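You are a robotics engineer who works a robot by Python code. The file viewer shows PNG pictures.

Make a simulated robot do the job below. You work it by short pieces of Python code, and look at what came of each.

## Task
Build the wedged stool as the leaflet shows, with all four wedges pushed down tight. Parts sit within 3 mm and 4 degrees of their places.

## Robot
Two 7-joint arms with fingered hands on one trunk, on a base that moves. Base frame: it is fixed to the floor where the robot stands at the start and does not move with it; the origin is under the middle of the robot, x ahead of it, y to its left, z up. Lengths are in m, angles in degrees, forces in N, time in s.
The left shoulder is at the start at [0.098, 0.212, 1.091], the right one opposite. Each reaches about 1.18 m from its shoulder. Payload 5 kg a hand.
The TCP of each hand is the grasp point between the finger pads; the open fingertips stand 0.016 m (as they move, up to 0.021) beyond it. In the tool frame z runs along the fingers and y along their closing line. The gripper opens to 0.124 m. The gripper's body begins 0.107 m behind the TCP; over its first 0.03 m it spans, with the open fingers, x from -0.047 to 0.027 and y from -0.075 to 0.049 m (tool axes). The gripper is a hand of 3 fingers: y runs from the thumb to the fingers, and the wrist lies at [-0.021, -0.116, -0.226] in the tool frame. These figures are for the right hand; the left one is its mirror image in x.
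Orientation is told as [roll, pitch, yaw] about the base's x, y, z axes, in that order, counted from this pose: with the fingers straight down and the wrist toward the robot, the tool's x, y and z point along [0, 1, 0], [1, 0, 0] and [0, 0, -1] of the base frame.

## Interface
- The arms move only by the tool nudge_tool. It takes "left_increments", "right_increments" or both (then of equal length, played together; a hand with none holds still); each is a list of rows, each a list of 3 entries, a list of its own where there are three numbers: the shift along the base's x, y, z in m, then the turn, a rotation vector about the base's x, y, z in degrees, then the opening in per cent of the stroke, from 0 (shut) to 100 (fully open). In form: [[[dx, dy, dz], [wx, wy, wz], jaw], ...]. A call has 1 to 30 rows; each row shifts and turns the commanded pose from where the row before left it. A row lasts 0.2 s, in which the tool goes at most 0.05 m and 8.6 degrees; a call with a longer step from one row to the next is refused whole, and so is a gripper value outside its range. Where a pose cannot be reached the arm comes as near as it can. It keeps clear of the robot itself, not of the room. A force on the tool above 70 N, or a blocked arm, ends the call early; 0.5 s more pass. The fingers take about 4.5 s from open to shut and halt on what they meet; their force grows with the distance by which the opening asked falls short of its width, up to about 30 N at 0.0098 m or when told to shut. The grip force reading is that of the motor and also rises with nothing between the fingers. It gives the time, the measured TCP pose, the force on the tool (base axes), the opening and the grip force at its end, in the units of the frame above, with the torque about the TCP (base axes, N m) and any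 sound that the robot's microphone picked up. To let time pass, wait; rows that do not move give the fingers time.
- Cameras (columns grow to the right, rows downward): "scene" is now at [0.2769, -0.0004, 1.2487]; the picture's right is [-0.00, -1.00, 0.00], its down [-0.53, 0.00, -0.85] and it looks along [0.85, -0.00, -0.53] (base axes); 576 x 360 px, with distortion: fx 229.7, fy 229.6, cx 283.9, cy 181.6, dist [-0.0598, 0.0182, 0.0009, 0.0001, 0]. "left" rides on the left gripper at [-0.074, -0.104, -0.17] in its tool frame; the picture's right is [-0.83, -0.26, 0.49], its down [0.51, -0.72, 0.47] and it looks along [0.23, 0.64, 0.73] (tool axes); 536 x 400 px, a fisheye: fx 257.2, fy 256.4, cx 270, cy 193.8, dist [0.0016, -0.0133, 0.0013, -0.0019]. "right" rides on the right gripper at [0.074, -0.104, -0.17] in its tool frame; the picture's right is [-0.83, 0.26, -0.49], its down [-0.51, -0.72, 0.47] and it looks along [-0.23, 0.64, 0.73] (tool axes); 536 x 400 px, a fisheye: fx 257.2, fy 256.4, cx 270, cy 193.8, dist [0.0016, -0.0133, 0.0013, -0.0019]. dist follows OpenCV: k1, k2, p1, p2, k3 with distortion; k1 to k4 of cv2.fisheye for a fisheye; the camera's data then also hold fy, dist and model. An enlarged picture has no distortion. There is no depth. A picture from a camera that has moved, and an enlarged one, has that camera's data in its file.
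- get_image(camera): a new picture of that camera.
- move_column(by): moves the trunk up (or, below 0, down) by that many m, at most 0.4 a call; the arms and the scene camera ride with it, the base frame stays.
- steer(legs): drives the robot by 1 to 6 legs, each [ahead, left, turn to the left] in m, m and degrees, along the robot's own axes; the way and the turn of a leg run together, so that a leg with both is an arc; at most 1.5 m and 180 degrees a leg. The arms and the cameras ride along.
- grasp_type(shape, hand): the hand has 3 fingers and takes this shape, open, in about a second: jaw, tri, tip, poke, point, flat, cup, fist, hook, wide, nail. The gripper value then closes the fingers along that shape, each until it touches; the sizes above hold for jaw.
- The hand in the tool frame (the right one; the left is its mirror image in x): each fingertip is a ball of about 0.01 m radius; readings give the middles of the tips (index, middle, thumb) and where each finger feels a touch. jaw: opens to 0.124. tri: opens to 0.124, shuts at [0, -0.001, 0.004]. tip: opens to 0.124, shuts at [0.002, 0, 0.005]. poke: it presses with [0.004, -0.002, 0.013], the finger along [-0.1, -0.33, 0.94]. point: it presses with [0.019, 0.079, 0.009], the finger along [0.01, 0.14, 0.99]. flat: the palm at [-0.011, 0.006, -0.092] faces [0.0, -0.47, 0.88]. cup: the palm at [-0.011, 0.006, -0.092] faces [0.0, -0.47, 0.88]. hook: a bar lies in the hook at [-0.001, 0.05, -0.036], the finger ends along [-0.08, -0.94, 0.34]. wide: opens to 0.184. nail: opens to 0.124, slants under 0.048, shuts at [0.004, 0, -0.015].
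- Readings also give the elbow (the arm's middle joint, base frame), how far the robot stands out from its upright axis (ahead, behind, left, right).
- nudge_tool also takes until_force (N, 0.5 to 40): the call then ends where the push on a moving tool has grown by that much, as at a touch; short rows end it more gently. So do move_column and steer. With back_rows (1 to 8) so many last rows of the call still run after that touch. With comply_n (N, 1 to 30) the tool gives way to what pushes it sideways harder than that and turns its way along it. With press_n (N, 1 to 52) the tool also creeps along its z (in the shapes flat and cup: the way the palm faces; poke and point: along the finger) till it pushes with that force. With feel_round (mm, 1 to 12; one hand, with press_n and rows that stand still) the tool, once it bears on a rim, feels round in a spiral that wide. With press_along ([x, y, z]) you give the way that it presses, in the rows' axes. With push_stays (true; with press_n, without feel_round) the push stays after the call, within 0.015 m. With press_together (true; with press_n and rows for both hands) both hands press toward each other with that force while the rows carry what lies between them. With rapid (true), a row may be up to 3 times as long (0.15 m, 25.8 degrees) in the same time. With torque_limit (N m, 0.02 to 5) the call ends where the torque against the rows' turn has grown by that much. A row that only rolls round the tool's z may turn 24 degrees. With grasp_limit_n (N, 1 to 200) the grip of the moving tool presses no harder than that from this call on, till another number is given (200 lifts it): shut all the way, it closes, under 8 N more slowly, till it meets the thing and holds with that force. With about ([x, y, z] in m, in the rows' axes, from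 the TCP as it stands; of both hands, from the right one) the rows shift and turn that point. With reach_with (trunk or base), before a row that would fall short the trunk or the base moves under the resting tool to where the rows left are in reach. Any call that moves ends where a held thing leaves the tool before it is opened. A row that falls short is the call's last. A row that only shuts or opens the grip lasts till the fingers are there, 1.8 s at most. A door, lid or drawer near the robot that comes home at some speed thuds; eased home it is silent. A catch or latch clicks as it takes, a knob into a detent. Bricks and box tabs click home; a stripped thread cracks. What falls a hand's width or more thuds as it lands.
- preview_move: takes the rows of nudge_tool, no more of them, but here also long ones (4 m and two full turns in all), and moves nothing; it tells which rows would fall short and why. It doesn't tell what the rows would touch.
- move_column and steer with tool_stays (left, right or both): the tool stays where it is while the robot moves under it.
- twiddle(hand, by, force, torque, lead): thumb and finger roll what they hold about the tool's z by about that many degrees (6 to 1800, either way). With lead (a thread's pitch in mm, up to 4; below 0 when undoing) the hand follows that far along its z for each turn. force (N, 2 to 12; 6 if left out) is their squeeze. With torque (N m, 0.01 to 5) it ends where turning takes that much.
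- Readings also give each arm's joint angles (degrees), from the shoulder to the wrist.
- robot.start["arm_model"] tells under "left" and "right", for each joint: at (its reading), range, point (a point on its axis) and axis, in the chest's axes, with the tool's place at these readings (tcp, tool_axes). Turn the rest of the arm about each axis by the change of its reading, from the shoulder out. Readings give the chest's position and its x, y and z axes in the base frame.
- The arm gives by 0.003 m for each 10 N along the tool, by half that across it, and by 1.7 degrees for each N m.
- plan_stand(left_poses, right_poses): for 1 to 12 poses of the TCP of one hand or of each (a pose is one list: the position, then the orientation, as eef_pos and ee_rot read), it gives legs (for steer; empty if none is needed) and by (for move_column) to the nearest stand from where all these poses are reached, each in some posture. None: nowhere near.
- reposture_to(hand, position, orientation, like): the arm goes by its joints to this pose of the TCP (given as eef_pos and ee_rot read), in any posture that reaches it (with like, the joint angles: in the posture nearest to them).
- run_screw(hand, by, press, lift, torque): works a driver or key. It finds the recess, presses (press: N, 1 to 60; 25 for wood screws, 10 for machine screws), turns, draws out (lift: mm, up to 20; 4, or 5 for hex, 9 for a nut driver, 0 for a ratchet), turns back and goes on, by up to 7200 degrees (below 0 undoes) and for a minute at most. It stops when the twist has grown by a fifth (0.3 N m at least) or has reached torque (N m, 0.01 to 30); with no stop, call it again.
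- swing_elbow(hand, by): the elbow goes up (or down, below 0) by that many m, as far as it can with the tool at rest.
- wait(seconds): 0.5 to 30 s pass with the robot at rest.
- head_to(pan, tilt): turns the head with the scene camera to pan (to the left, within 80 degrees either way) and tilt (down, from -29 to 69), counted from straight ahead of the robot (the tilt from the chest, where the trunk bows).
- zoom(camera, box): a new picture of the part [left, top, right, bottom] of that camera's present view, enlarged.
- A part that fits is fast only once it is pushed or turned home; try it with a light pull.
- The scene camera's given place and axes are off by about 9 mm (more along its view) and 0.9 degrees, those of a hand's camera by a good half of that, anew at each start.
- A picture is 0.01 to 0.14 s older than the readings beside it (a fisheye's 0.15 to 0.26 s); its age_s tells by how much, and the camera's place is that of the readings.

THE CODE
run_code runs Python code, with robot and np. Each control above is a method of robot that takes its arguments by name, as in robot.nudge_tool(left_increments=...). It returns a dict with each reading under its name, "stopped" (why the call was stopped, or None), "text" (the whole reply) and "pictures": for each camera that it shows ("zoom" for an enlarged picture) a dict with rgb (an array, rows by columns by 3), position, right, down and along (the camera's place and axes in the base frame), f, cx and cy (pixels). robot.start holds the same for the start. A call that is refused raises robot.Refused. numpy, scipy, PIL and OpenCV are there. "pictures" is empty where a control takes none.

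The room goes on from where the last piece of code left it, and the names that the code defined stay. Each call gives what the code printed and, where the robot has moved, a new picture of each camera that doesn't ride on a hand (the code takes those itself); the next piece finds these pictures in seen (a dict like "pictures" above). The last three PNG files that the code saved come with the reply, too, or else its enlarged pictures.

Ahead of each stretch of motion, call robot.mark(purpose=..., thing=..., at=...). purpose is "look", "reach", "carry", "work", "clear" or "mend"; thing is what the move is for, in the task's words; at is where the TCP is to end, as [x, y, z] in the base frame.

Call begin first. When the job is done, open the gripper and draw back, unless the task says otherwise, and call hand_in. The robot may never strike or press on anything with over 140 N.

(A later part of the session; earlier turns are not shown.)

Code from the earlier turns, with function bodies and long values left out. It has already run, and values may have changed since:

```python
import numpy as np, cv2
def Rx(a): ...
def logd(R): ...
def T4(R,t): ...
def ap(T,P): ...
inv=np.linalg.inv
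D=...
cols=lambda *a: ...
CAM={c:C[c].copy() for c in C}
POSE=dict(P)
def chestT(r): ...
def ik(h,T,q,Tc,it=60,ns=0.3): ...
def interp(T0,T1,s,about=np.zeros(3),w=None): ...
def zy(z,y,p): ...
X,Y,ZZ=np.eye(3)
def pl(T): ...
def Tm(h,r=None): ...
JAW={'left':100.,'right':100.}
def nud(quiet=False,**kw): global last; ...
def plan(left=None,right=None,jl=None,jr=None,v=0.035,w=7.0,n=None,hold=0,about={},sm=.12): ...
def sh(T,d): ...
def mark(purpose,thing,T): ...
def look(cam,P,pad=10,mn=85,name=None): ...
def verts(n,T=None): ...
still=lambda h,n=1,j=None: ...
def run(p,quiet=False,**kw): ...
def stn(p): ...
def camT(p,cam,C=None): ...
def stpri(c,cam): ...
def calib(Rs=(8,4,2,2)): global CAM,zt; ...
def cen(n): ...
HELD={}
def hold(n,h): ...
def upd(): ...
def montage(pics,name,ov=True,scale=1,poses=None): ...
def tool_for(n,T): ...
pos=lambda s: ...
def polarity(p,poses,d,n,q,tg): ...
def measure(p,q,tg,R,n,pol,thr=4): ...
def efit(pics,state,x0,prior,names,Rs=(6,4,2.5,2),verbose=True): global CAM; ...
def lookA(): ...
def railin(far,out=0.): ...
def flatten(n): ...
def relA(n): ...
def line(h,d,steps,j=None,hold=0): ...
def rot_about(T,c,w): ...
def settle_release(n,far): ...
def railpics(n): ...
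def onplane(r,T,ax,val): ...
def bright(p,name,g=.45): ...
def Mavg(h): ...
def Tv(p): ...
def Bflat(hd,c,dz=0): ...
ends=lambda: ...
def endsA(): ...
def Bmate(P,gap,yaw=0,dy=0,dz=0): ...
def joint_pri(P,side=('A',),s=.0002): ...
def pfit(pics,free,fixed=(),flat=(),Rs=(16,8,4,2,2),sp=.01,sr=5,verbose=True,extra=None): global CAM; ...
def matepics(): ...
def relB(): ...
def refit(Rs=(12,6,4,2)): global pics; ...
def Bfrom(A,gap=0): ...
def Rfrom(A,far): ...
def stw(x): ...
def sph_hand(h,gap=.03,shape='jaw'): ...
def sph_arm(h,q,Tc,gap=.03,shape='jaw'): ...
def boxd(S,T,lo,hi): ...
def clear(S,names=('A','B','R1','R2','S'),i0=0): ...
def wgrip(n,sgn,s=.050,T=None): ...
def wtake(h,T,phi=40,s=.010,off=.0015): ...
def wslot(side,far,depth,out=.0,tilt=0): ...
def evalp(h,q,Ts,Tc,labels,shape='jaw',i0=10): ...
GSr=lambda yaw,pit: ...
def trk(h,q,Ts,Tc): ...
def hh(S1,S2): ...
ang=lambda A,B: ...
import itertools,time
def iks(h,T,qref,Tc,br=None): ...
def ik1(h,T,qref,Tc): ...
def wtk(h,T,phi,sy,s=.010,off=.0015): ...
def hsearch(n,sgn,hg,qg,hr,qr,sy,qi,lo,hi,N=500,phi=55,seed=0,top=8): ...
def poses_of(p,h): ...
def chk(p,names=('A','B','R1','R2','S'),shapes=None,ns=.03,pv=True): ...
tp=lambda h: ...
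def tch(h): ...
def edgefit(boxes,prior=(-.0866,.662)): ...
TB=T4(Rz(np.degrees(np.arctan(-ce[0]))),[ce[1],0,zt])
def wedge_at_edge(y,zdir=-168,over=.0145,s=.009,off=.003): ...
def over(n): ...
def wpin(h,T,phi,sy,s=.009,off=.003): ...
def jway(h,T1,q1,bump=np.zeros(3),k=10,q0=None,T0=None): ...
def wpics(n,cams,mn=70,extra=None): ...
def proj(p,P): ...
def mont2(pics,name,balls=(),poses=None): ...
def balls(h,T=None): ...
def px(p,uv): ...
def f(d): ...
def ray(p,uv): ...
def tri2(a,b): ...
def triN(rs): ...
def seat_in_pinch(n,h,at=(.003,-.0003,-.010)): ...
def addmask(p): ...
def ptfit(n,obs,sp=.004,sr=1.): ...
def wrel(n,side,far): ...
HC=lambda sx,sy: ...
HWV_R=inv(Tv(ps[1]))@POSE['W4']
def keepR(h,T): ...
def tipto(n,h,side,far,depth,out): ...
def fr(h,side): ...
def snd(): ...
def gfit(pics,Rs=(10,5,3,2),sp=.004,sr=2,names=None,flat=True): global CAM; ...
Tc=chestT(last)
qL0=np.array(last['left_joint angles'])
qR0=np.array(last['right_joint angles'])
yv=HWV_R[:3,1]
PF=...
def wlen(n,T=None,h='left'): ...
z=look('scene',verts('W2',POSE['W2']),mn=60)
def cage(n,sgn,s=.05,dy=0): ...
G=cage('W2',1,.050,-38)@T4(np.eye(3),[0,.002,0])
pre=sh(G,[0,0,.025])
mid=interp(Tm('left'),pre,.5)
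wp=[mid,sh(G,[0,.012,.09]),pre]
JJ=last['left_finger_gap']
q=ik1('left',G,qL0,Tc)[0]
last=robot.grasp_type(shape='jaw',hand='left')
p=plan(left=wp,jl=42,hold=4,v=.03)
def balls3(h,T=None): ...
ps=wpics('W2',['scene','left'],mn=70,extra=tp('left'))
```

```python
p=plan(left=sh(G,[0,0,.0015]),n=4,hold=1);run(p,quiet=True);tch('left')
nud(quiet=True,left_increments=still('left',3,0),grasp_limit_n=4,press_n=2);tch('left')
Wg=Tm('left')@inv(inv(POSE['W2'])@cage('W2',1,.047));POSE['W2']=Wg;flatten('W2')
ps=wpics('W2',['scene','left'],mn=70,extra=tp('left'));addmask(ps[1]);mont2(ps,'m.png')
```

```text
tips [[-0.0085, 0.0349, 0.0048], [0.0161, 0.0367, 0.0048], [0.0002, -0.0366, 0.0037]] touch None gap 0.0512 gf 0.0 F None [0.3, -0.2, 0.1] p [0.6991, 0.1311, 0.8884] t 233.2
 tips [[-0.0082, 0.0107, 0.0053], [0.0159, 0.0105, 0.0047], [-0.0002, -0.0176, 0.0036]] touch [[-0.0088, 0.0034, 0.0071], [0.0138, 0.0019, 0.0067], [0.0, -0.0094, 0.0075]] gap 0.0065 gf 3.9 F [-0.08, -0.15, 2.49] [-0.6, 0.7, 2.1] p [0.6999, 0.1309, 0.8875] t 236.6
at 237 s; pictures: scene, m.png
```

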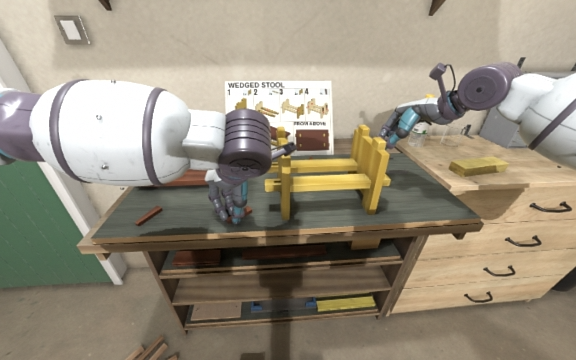

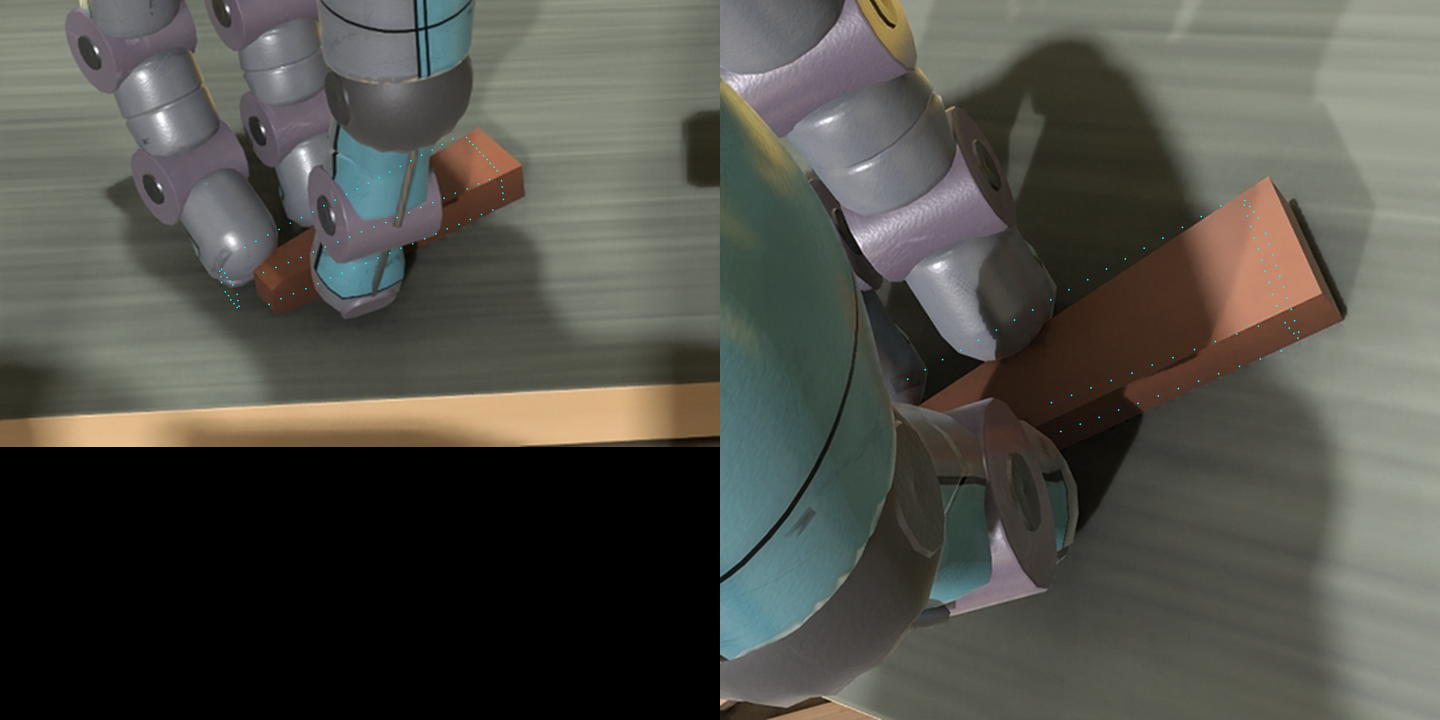

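```python
POSE['W2']=POSE['W2']@T4(np.eye(3),[-.001,0,.006]);pfit(ps,['W2'],flat=['W2'],Rs=(16,8,4,2),sp=.004,sr=4);hold('W2','left')
WE=wedge_at_edge(.112,183,over=.0142);Te=tool_for('W2',WE);mark('carry','wedge',Te)
p=plan(left=[sh(interp(Tm('left'),Te,.6),[.006,.004,0]),Te],v=.012,w=5.5,hold=3)
if 'every row' in chk(p): run(p,press_n=3);tch('left');upd();flatten('W2')
ps=wpics('W2',['scene','left'],mn=70,extra=tp('left'));addmask(ps[1]);pfit(ps,['W2'],flat=['W2'],Rs=(16,8,4,2),sp=.004,sr=4);print(over('W2'));mont2(ps,'m.png')
```

```text
fit: s/W2 40/70 0.23 l/W2 42/54 0.24
W2 moved mm [-1.3 -0.2 -0. ] deg [0.   0.   4.88] sd [0.2 0.2 4. ] [4.   4.   0.11]
  st left [ 0.3  0.  -0.3] [0.   0.03 0.  ]
  st scene [-0.1 -0.  -0. ] [ 0.01 -0.03  0.  ]
left clear (0.016, 'A', 17, 0) err 0.000 margin 14 q [130.  54. -93. 109. 113. -57. -35.] gap 0.000
hands (0.271, 17, 11, 0) rows 29
29 rows; preview: every row is in reach
left fingertips at the last pose, as now bent (base frame): [[0.674, 0.102, 0.881], [0.697, 0.106, 0.881], [0.678, 0.132, 0.882]]
left p [0.6805, 0.1152, 0.8874] e [0.0, -0.9, -83.9] F [-0.6, 0.1, 3.3] M [0.07, -0.02, 0.0] gap 0.0054 gf 3.7 q [128.0, 54.0, -91.0, 109.0, 112.0, -58.0, -35.0] elb [0.4063, 0.5796, 1.1039]
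t 242.6 stopped: None | left_mean force: [-0.02, 0.08, 2.89] | left_touch: [[-0.0086, 0.004, 0.0069], [0.0141, 0.001, 0.0074], [-0.0002, -0.0114, 0.0079]] | right_mean force: [0.1, -0.29, 0.05] | left joints allow a turn about the tool's z of: [150.0, -180.0]
 tips [[-0.0082, 0.0107, 0.0053], [0.0159, 0.0105, 0.0047], [0.0013, -0.0177, 0.0038]] touch [[-0.0086, 0.004, 0.0069], [0.0141, 0.001, 0.0074], [-0.0002, -0.0114, 0.0079]] gap 0.0054 gf 3.7 F [-0.02, 0.08, 2.89] [-0.6, 0.1, 3.3] p [0.6805, 0.1152, 0.8874] t 242.6
fit: s/W2 41/74 0.24 l/W2 48/55 0.10
W2 moved mm [-0.4 -3.2 -0. ] deg [-0.    0.    0.44] sd [0.2 0.2 4. ] [4.  4.  0.1]
  st left [ 0.6  0.4 -0.2] [-0.03  0.04  0.01]
  st scene [ 0.1 -0.1  0. ] [ 0.02  0.03 -0.  ]
pinch point -0.0157, CG 0.0067
at 243 s; pictures: scene, m.png
```

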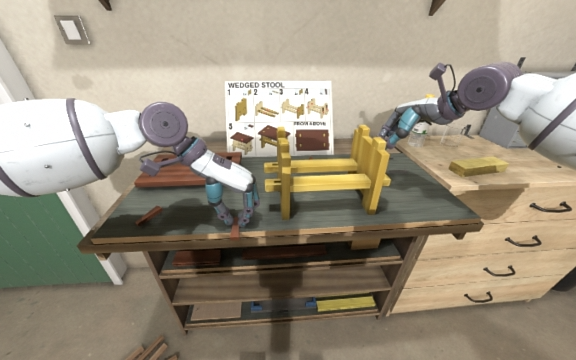

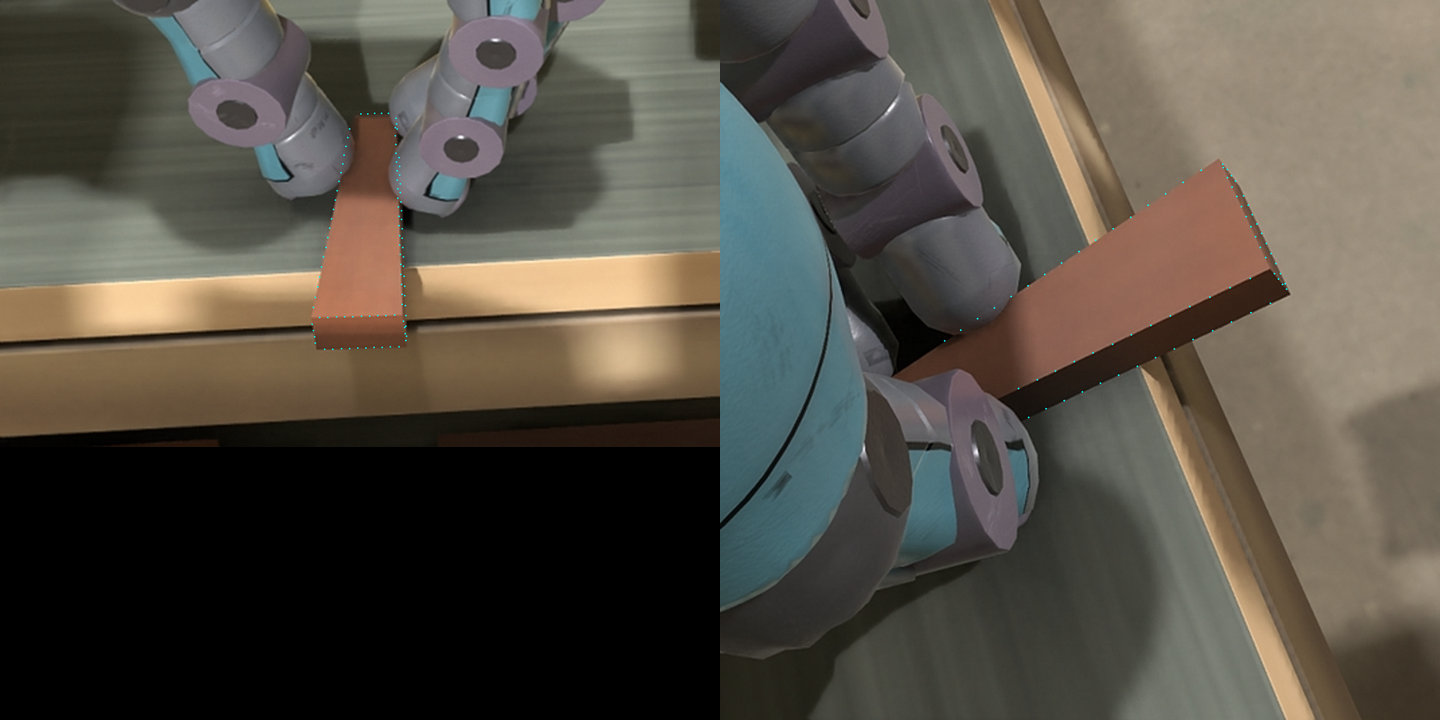

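```python
mark('clear','wedge',sh(Tm('left'),[-.025,0,.05]))
nud(quiet=True,left_increments=line('left',ZZ,[.0015],20)+still('left',1,20)+line('left',ZZ,[.006,.014],20)+line('left',[-.9,0,1],[.024,.016],20));HELD.pop('W2')
last=robot.grasp_type(shape='tip',hand='left');JAW['left']=100
ps=wpics('W2',['scene','left'],mn=70)
pfit(ps[:1],['W2'],flat=['W2'],Rs=(10,5,3,2),sp=.002,sr=3,verbose=False);print(over('W2'));mont2(ps,'m.png')
G=wpin('left',POSE['W2'],55,-1);pre=G@PF['left']@T4(np.eye(3),[0,0,-.032])@inv(PF['left']);pre2=sh(G@T4(np.eye(3),[0,0,-.06]),[0,0,.004])
mid=interp(Tm('left'),pre2,.6);mid[:3,3]=[.61,.07,.935]
p=plan(left=[mid,pre2,pre],jl=15,hold=4,v=.02);chk(p,names=('A','R2','W2'));print(ik1('left',pre2,np.array([143,23,-123,136,48,-101,-39.]),chestT(last))[:2])
```

```text
W2 moved mm [-0.7 -0.2 -0. ] deg [-0.   -0.   -1.26] sd [0.3 0.2 2. ] [3.  3.  0.1]
pinch point -0.0165, CG 0.0061
left clear (0.012, 'W2', 10, 17) err 0.000 margin 10 q [ 146.   18. -120.  133.   60.  -99.  -21.] gap 0.019
hands (0.289, 19, 17, 9) rows 22
22 rows; preview: every row is in reach
left fingertips at the last pose, as now bent (base frame): [[0.613, 0.072, 0.805], [0.572, 0.04, 0.887], [0.609, 0.1, 0.945]]
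(array([ 148.5585,   13.8258, -119.2784,  134.2772,   63.7519,  -98.7381,  -16.9016]), np.float64(9.722817753813672))
at 247 s; pictures: scene, m.png
```

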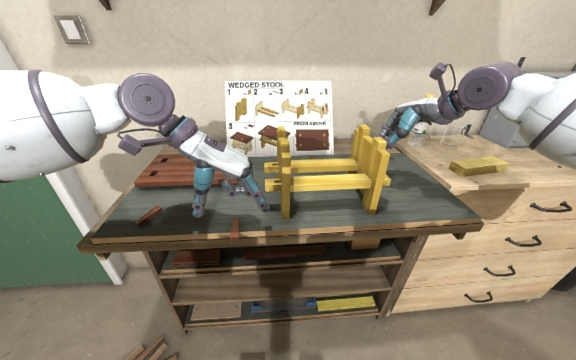

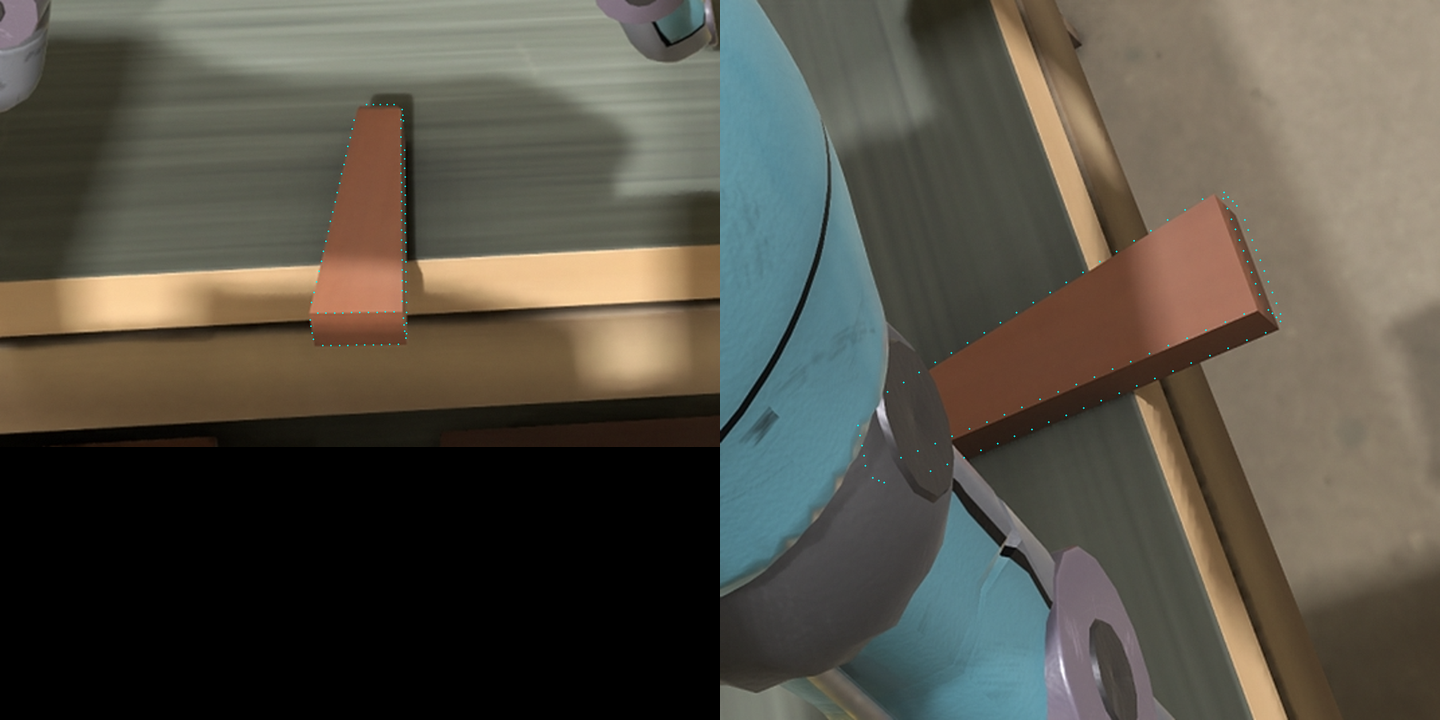

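```python
mark('reach','wedge',G);run(p);tch('left')
ps=wpics('W2',['scene','left'],mn=60,extra=tp('left')[[0,2]]);addmask(ps[1]);mont2(ps,'m.png',balls('left',Tv(ps[1])))
```

```text
left p [0.6104, 0.083, 0.8749] e [60.1, 77.8, -82.0] F [-0.1, 0.0, 0.0] M [0.0, -0.01, -0.01] gap 0.017 gf 0.3 q [146.0, 17.0, -120.0, 133.0, 60.0, -98.0, -20.0] elb [0.5395, 0.3225, 1.2451]
t 251.6 stopped: None | left_mean force: [-0.02, 0.05, 0.39] | right_mean force: [-0.33, -0.03, 0.1] | left joints allow a turn about the tool's z of: [110.0, -300.0]
 tips [[-0.0023, 0.0188, 0.0052], [0.0131, -0.0034, -0.0579], [0.0006, -0.0202, 0.0041]] touch None gap 0.017 gf 0.3 F [-0.02, 0.05, 0.39] [-0.1, 0.0, 0.0] p [0.6104, 0.083, 0.8749] t 251.6
at 252 s; pictures: scene, m.png
```

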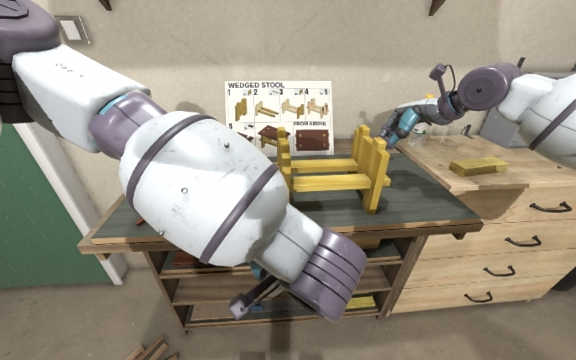

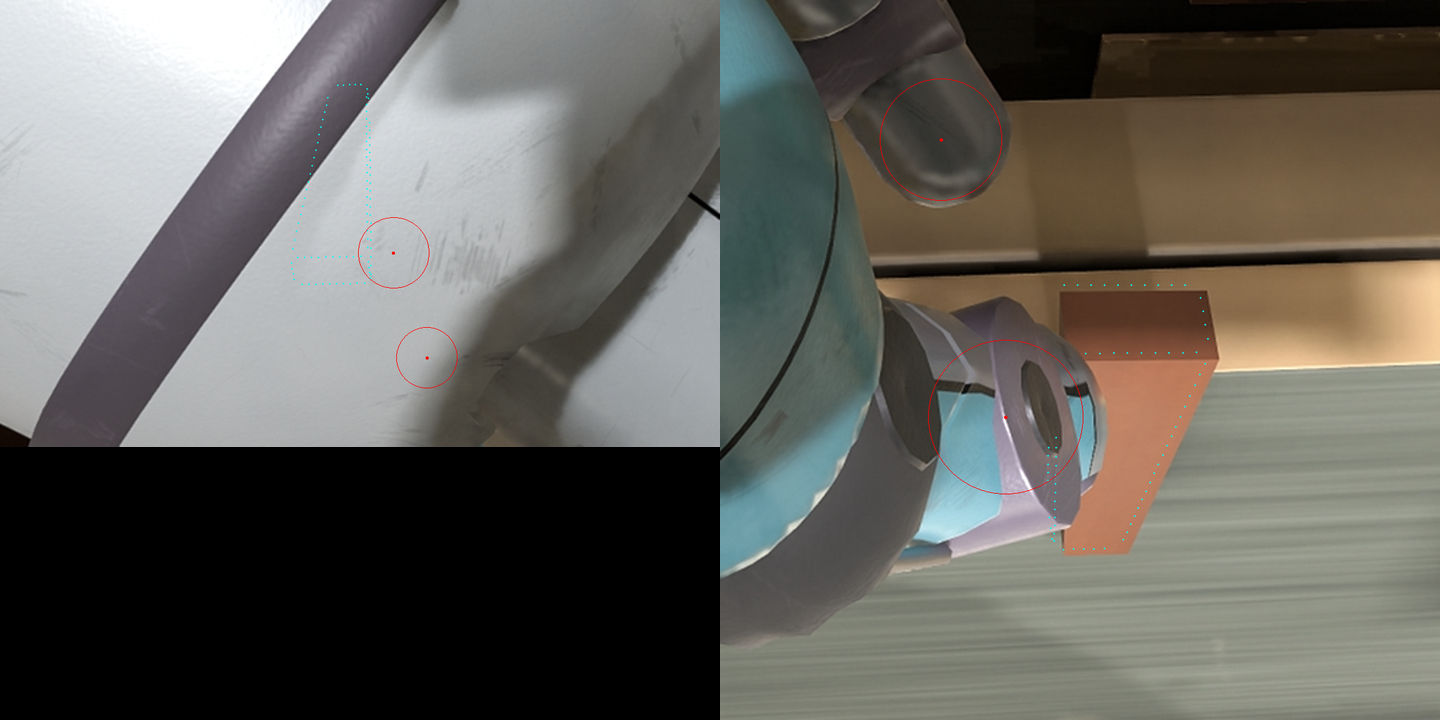

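```python
def stfit(pics,names,Rs=(14,7,3,2),sp=.0015,sr=.3):
    global CAM
    pics=[p for p in pics if p is not None];s=stn(pics[0])
    def st(x): C=dict(CAM);C[s]=x;return D,C,(lambda p:POSE)
    x=efit(pics,st,np.zeros(6),lambda x:np.r_[x[:3]/sp,x[3:]/np.radians(sr)]*3,names,Rs=Rs);CAM=st(x)[1]
    h=pics[0]['cam'];T=Tv(pics[0]);print('tool by vision - reading',((T[:3,3]-Tm(h)[:3,3])*1000).round(1),logd(T[:3,:3]@Tm(h)[:3,:3].T).round(2));return T
ex=[addmask(look('left',verts(n,POSE[n]))) for n in('S','W1')]
Tact=stfit([ps[1]]+ex,['W2','S','W1']);mont2([ps[1]]+ex,'m.png',balls('left',Tact))
d=G[:3,3]-Tact[:3,3]+[0,0,.0005];B0=np.array([b[0] for b in balls('left',Tact)]);print(d,ap(inv(POSE['W2']),B0+d).round(4),ap(inv(TB),B0+d).round(4))
```

```text
fit: l/W2 32/56 0.33 l/W2 33/56 0.19 l/S 268/339 0.17 l/W1 64/70 0.21 l/S 131/131 0.31 l/W1 65/70 0.19
tool by vision - reading [-0.4  0.   0.3] [ 0.14 -0.08 -0.28]
[0.0238 0.0216 0.0008] [[ 0.0057 -0.0184 -0.01  ]
 [ 0.0006  0.0203 -0.0099]] [[-0.0156  0.1074 -0.0135]
 [-0.0154  0.1126  0.0253]]
at 252 s; pictures: m.png
```

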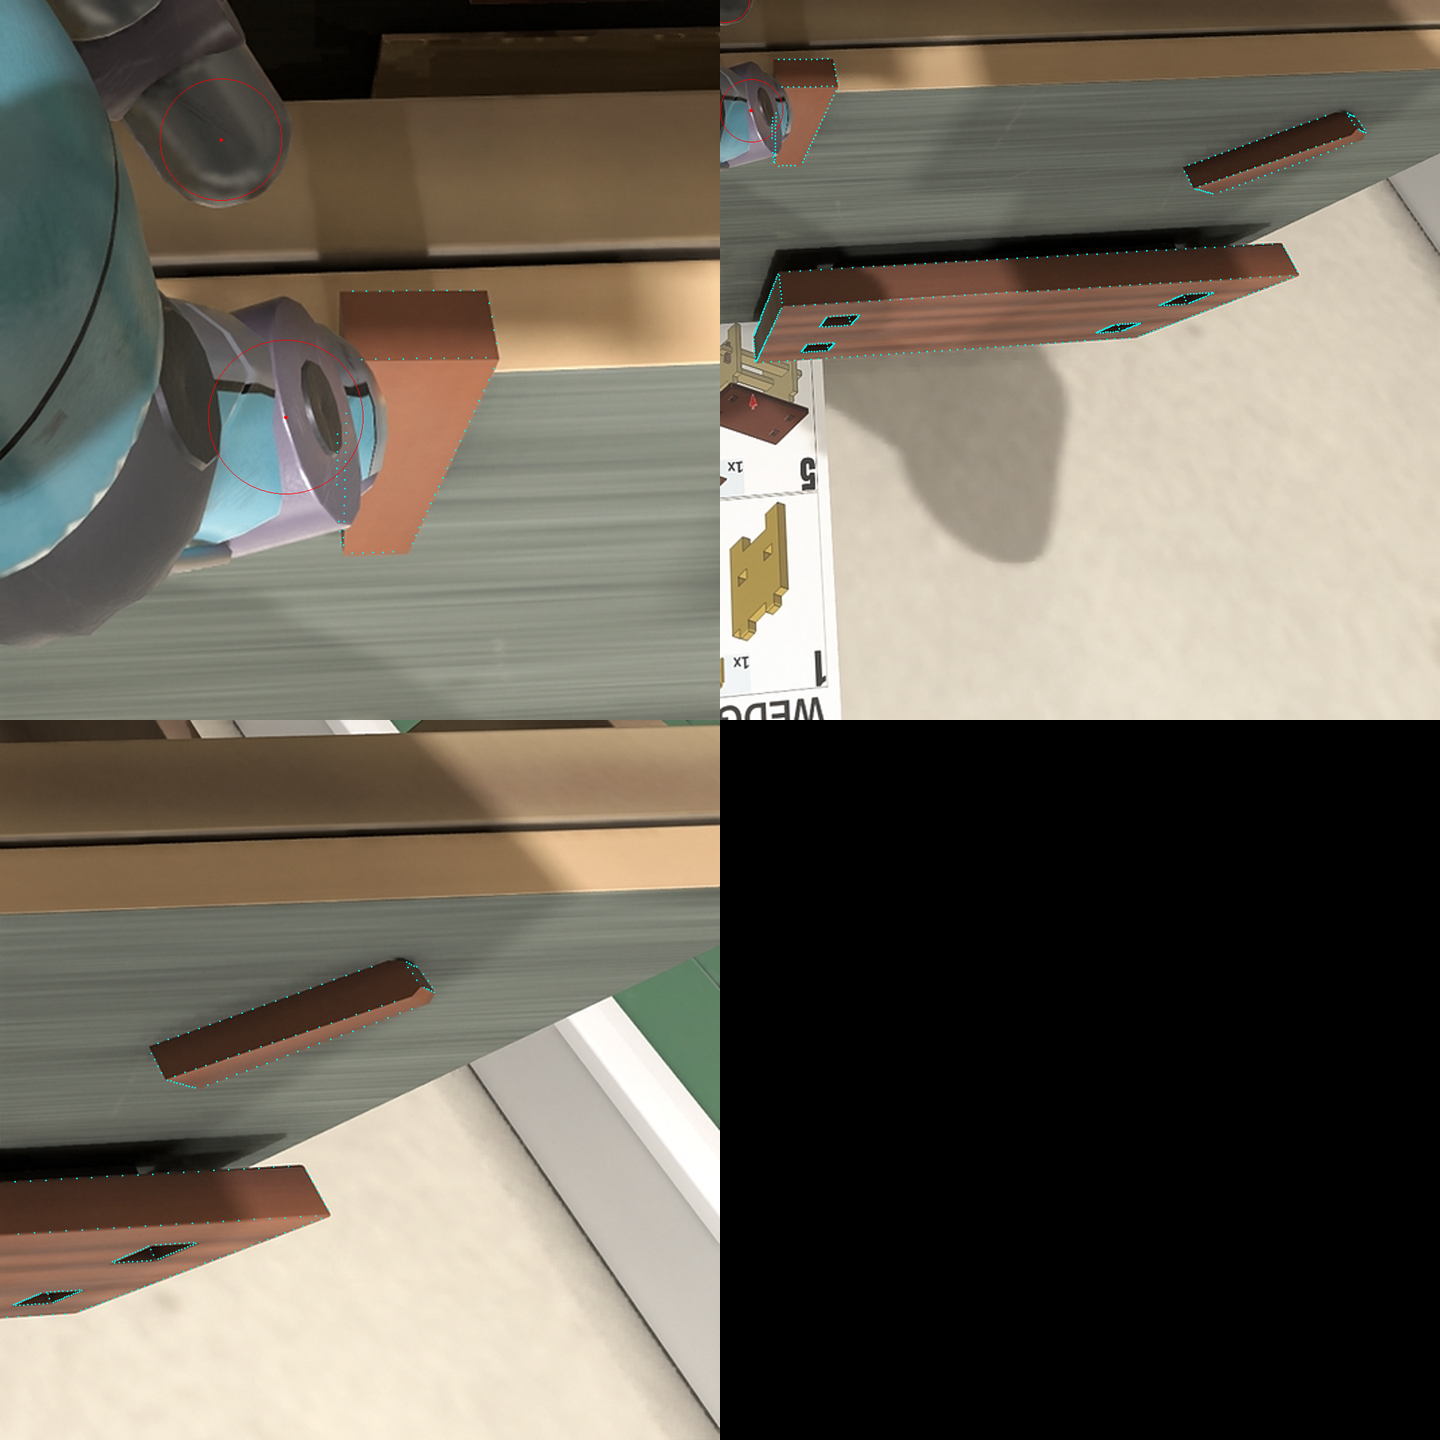

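```python
run(plan(left=sh(Tm('left'),d+POSE['W2'][:3,2]*.0005),n=5,hold=4),quiet=True);tch('left')
ps=wpics('W2',['left'],extra=tp('left')[[0,2]]);addmask(ps[0]);ex=[addmask(look('left',verts(n,POSE[n]))) for n in('S','W1')]
Tact=stfit(ps+ex,['W2','S','W1']);B0=np.array([b[0] for b in balls('left',Tact)]);print(ap(inv(POSE['W2']),B0).round(4));mont2(ps,'m.png',balls('left',Tact))
```

```text
tips [[-0.0023, 0.0188, 0.0052], [0.0131, -0.0034, -0.0579], [0.0006, -0.0202, 0.0041]] touch None gap 0.017 gf 0.1 F [-0.1, 0.36, 0.08] [-0.4, 0.5, 0.6] p [0.6323, 0.1049, 0.8763] t 253.5
fit: l/W2 14/21 0.80 l/W2 18/21 0.24 l/S 270/341 0.18 l/W1 66/70 0.20 l/S 126/127 0.26 l/W1 64/70 0.23
tool by vision - reading [ 1.1 -0.2  0.2] [ 0.1  -0.07 -0.24]
[[ 0.0057 -0.0179 -0.0095]
 [ 0.0005  0.0208 -0.0095]]
at 254 s; pictures: scene, m.png
```

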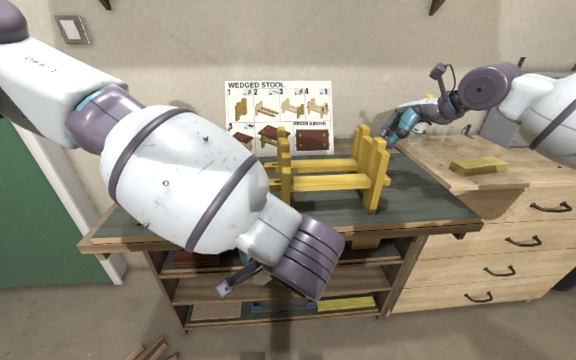

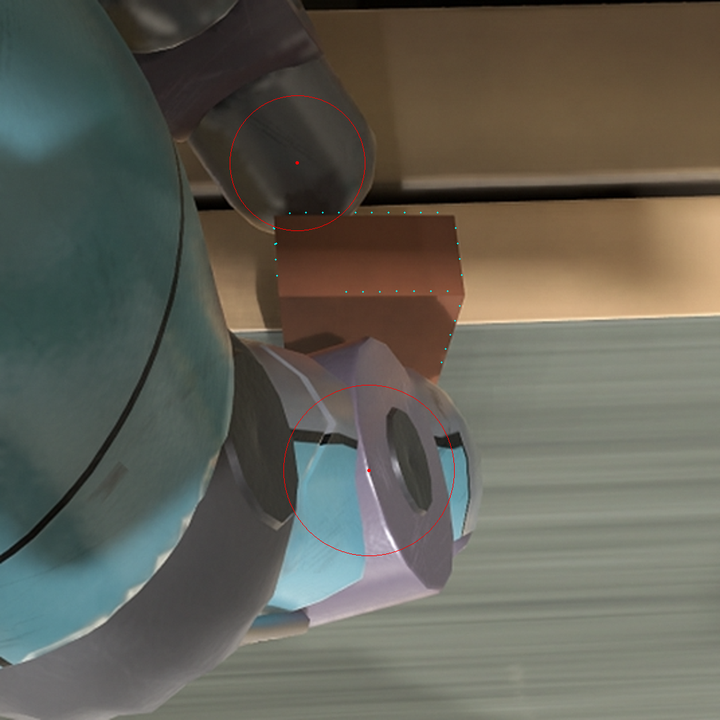

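```python
nud(quiet=True,left_increments=still('left',2,0),grasp_limit_n=15);tch('left');hold('W2','left')
if last.get('left_touch') and last['left_finger_gap']>.003:
    mark('carry','wedge',wpin('left',wslot('A',1,.035,.001),55,-1))
    nud(quiet=True,left_increments=line('left',ZZ,[.002,.003],hold=3));tch('left');upd()
ps=wpics('W2',['left'],extra=tp('left')[[0,2]]);ex=[addmask(look('left',verts(n,POSE[n]))) for n in('S','W1')]
Tact=stfit(ex,['S','W1']);mont2(ps,'m.png',balls('left',Tact))
```

```text
tips [[-0.0028, 0.012, 0.0051], [0.0136, -0.0052, -0.0669], [0.0, -0.0121, 0.0034]] touch [[-0.0022, 0.006, 0.0036], None, [-0.0017, -0.0037, 0.0037]] gap 0.0073 gf 15.0 F [-0.21, 0.02, 0.32] [-0.2, 0.2, -0.2] p [0.6322, 0.1048, 0.8765] t 255.2
 tips [[-0.0028, 0.012, 0.0051], [0.0135, -0.0029, -0.0706], [0.0, -0.0121, 0.0034]] touch [[-0.0022, 0.0051, 0.004], None, [-0.0005, -0.0038, 0.0042]] gap 0.0073 gf 15.0 F [-0.17, -0.38, -0.23] [0.4, -0.3, 0.6] p [0.6316, 0.1054, 0.8818] t 256.4
fit: l/S 270/341 0.14 l/W1 66/70 0.11 l/S 126/126 0.20 l/W1 64/70 0.22
tool by vision - reading [ 1.8 -0.1 -0.4] [ 0.01 -0.05 -0.16]
at 256 s; pictures: scene, m.png
```

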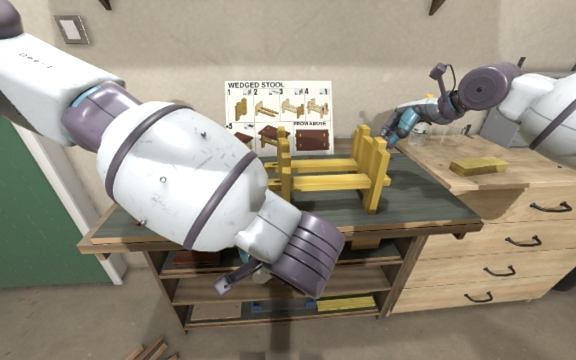

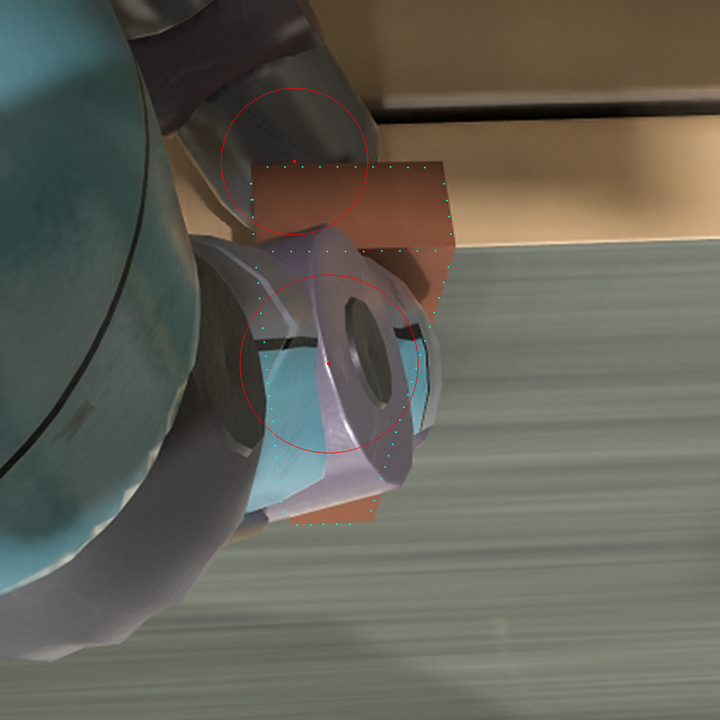

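```python
TC=lambda x,sy:[x,sy*.00355,-.0705]
ptfit('W2',[(ps[0],HC(1,-1),[251,162]),(ps[0],HC(-1,-1),[443,161]),(ps[0],HC(-1,1),[456,247]),(ps[0],TC(-.0101,1),[373,521]),(ps[0],TC(0,1),[290,523])],sp=.001,sr=2)
HELD['W2']=('left',inv(Tact)@POSE['W2']);print(ap(inv(POSE['W2']),[b[0] for b in balls('left',Tact)]).round(4))
Ti=tool_for('W2',wslot('A',1,-.010,.008));Tl=sh(Tm('left'),[0,0,.05]);mid=interp(Tl,Ti,.7);mid[:3,3]=[.74,.085,1.035]
p=plan(left=[Tl,mid,Ti],hold=4,v=.03)
def wclear(p,h,n,names=('A','B','R1','R2','S')):
    S=np.array([[-.003,0,-s,.009] for s in(.01,.025,.04,.055,.066)]);return min(clear(np.c_[ap(T@HELD[n][1],np.tile(S[:,:3],(4,1))),np.tile(S[:,3],4)],names)+(i,) for i,(T,j) in enumerate(poses_of(p,h)) if i>1)
print(wclear(p,'left','W2'));t=chk(p)
```

```text
ptfit [-0.6  0.2 -0.2] [ 0.11 -0.16  0.68] [-0.3  0.3  0.8  0.6 -0.4 -0.8 -1.4  0.1  1.3 -0.1]
[[ 0.0042 -0.0116 -0.0101]
 [ 0.0023  0.0127 -0.0099]]
(0.006, 'R1', 4, 28)
left clear (-0.025, 'A', 4, 26) err 0.450 margin 0 q [ 170.   11. -147.  117.   29.   -2. -172.] gap 0.000
hands (0.197, 2, 10, 29) rows 34
34 rows; preview: left hand would fall short: row 12, 13, 14, 15, 16, 17 (row 12: joint 1, 7 at its end (1 is at the shoulder); short by 0.02 m and 12.0 degrees; another posture of the arm reaches the last pose; with reach_with the robot looks for a place from which the rows are in reach)
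left fingertips at the last pose, as now bent (base frame): [[0.837, 0.044, 1.028], [0.806, 0.093, 1.081], [0.813, 0.04, 1.028]]
at 256 s; pictures: scene
```

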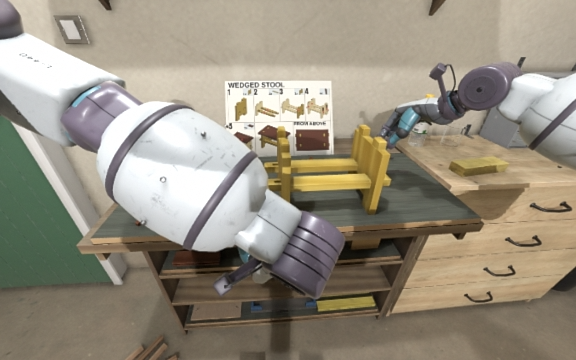

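```python
Tc=chestT(last);q0=np.array(last['left_joint angles']);ql=ik('left',Tl,q0,Tc,20,0)[0];qi=ik('left',Ti,[130,42,-85,108,65,-65,90],Tc,30,0)[0];print(qi.round())
p=plan(left=[Tl]+jway('left',Ti,qi,[.0,.03,.04],q0=ql,T0=Tl),hold=4,v=.03,w=7.5);print(wclear(p,'left','W2'));t=chk(p)
```

```text
[131.  45. -82. 110.  62. -66. 101.]
(0.006, 'R1', 4, 28)
left clear (0.003, 'A', 4, 12) err 0.000 margin 11 q [125.  45. -75. 110.  60. -70.  98.] gap 0.000
hands (0.275, 10, 10, 29) rows 34
34 rows; preview: every row is in reach
left fingertips at the last pose, as now bent (base frame): [[0.837, 0.044, 1.028], [0.807, 0.093, 1.081], [0.813, 0.04, 1.028]]
at 256 s; pictures: scene
```

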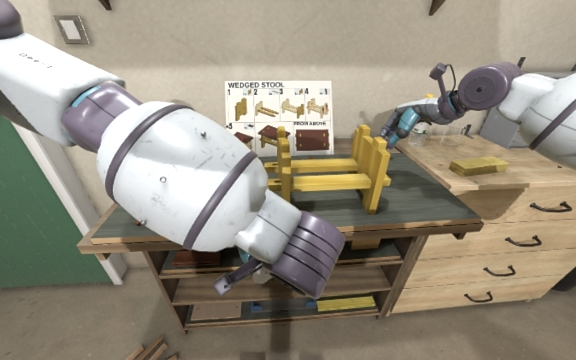

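```python
p=plan(left=[Tl]+jway('left',Ti,qi,[.0,.075,.05],q0=ql,T0=Tl),hold=4,v=.035,w=8.);print(wclear(p,'left','W2'));t=chk(p)
pp={'left_increments':p['left_increments'][:-9]};chk(pp,pv=False)
```

```text
(0.006, 'R1', 4, 26)
left clear (0.009, 'A', 10, 27) err 0.000 margin 11 q [126.  45. -76. 110.  60. -69.  99.] gap 0.000
hands (0.275, 10, 10, 27) rows 32
32 rows; preview: every row is in reach
left fingertips at the last pose, as now bent (base frame): [[0.837, 0.043, 1.028], [0.807, 0.093, 1.081], [0.813, 0.039, 1.028]]
left clear (0.037, 'A', 9, 9) err 0.000 margin 11 q [134.  48. -81. 115.  61. -75.  74.] gap 0.000
hands (0.309, 17, 17, 22) rows 23
at 256 s; pictures: scene
```

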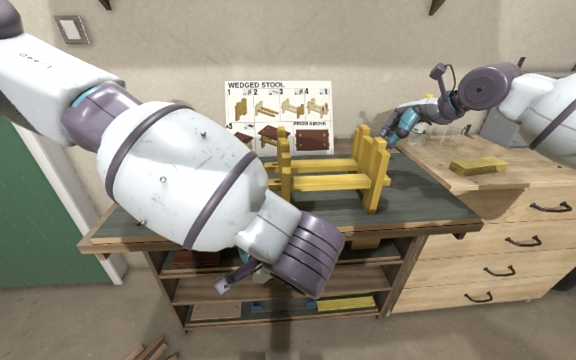

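```python
run(p);tch('left');upd()
ps=wpics('W2',['scene','left'],mn=60,extra=ap(wslot('A',1,.03),[[.03,0,-.07]]));addmask(ps[1])
ex=[addmask(look('left',verts(n,POSE[n]))) for n in('A',)]+[look('scene',verts('A',POSE['A']))]
pfit(ps+ex,[],fixed=['A','R1','R2'],Rs=(10,5,3,2));POSE['W2']=Tv(ps[1])@HELD['W2'][1];mont2(ps+ex,'m.png')
```

```text
left p [0.8257, 0.0447, 1.0306] e [-34.7, 1.1, 18.1] F [-0.3, 0.1, 0.3] M [-0.01, 0.0, 0.03] gap 0.006 gf 15.2 q [131.0, 46.0, -82.0, 110.0, 62.0, -66.0, 100.0] elb [0.4548, 0.5294, 1.1306]
t 263.0 stopped: None | left_mean force: [-0.12, -0.14, -0.35] | left_touch: [[-0.0025, 0.0059, 0.0046], -, [-0.0008, -0.0039, 0.0035]] | right_mean force: [-0.2, -0.25, -0.07] | left joints allow a turn about the tool's z of: [50.0, -100.0]
 tips [[-0.003, 0.0128, 0.0051], [0.0135, -0.0029, -0.0706], [0.0, -0.0121, 0.0034]] touch [[-0.0025, 0.0059, 0.0046], None, [-0.0008, -0.0039, 0.0035]] gap 0.006 gf 15.2 F [-0.12, -0.14, -0.35] [-0.3, 0.1, 0.3] p [0.8257, 0.0447, 1.0306] t 263.0
fit: s/A 183/200 0.52 s/R1 101/101 0.73 s/R2 41/41 0.44 l/A 63/81 0.17 l/R1 12/37 0.75 l/A 255/277 0.31 l/R1 102/108 0.33 l/R2 90/99 0.37 s/A 251/281 0.44 s/R1 156/158 0.27 s/R2 159/161 0.29
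  st left [-1.1 -1.3 -0.2] [ 0.04  0.09 -0.01]
  st scene [-0.2 -0.2  0.1] [ 0.05 -0.04 -0.05]
at 263 s; pictures: scene, m.png
```

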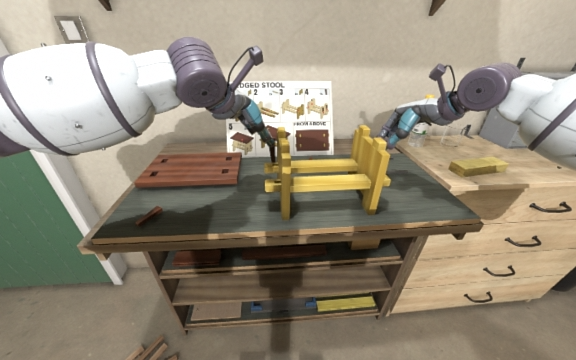

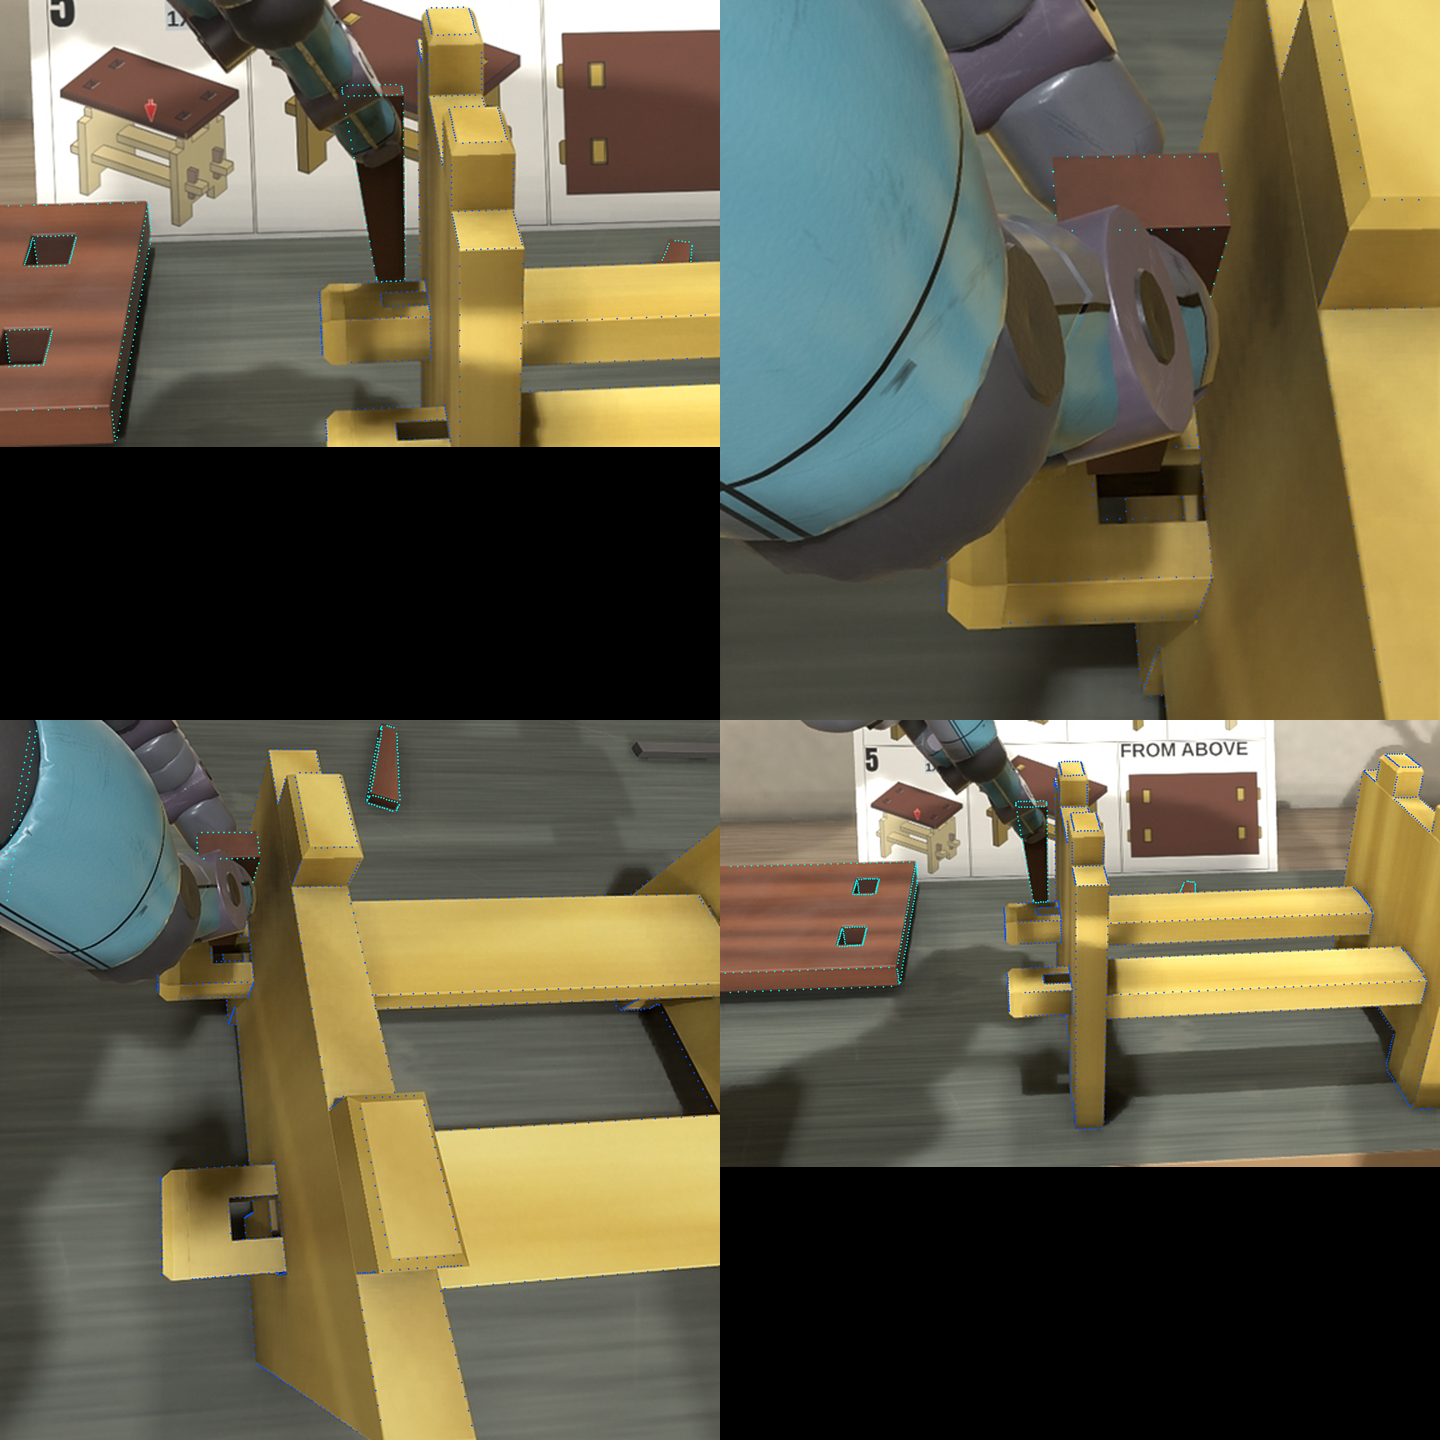

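```python
ptfit('W2',[(ps[1],HC(1,-1),[333,157]),(ps[1],HC(-1,-1),[498,153]),(ps[1],HC(-1,1),[510,226]),(ps[1],TC(-.0101,1),[440,471]),(ps[1],TC(0,1),[368,474]),(ps[0],TC(-.0101,1),[405,281]),(ps[0],TC(0,1),[376,282]),(ps[0],HC(-1,1),[404,96])],sp=.002,sr=1.5)
R=wrel('W2','A',1);hold('W2','left');print(relA('R1'),relA('R2'))
def insert(n,h,side,far):
    W=[tipto(n,h,side,far,dp,o) for dp,o in((-.005,.003),(.004,.0028),(.034,.001))]
    mark('carry','wedge',W[-1]);run(plan(**{h:W},v=.005,hold=2,sm=.06),until_force=2.5);tch(h);upd()
if np.linalg.norm(logd(R[:3,:3]))<2: insert('W2','left','A',1)
ps=wpics('W2',['scene','left'],mn=60,extra=ap(wslot('A',1,.03),[[.03,0,-.07]]));mont2(ps,'m.png')
```

```text
ptfit [ 0.3 -0.1 -0.3] [-0.1   0.59  0.92] [-1.1 -0.2  0.9  0.5  0.3 -0.1 -1.4  0.   0.7 -0.3  0.6  0.4  1.1  0.5 -0.5 -0.9]
W2 tip (out,across,up) mm [ 7.8 -2.   7.7] head [ 7.6 -2.9 78.2] rot [ 0.7 -0.2  0.7]
R1 tip in A (mm) out,y,z [-56.3   0.    0.1] rot [-0.5 -0.2  0. ]
R2 tip in A (mm) out,y,z [-56.2  -0.1   0.1] rot [-0.4 -0.2 -0. ]
None None
left p [0.8224, 0.037, 0.9884] e [-34.7, 1.1, 18.1] F [0.2, 0.0, -0.6] M [0.01, 0.0, -0.03] gap 0.006 gf 15.0 q [128.0, 45.0, -84.0, 111.0, 57.0, -64.0, 103.0] elb [0.4601, 0.5251, 1.1061]
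t 266.0 stopped: None | left_mean force: [0.36, -0.08, 0.02] | left_touch: [[-0.0022, 0.0059, 0.0037], -, [-0.0009, -0.004, 0.0036]] | right_mean force: [0.0, 0.11, -0.05] | left joints allow a turn about the tool's z of: [50.0, -100.0]
 tips [[-0.003, 0.0128, 0.0051], [0.0135, -0.0029, -0.0706], [0.0, -0.0121, 0.0034]] touch [[-0.0022, 0.0059, 0.0037], None, [-0.0009, -0.004, 0.0036]] gap 0.006 gf 15.0 F [0.36, -0.08, 0.02] [0.2, 0.0, -0.6] p [0.8224, 0.037, 0.9884] t 266.0
at 266 s; pictures: scene, m.png
```

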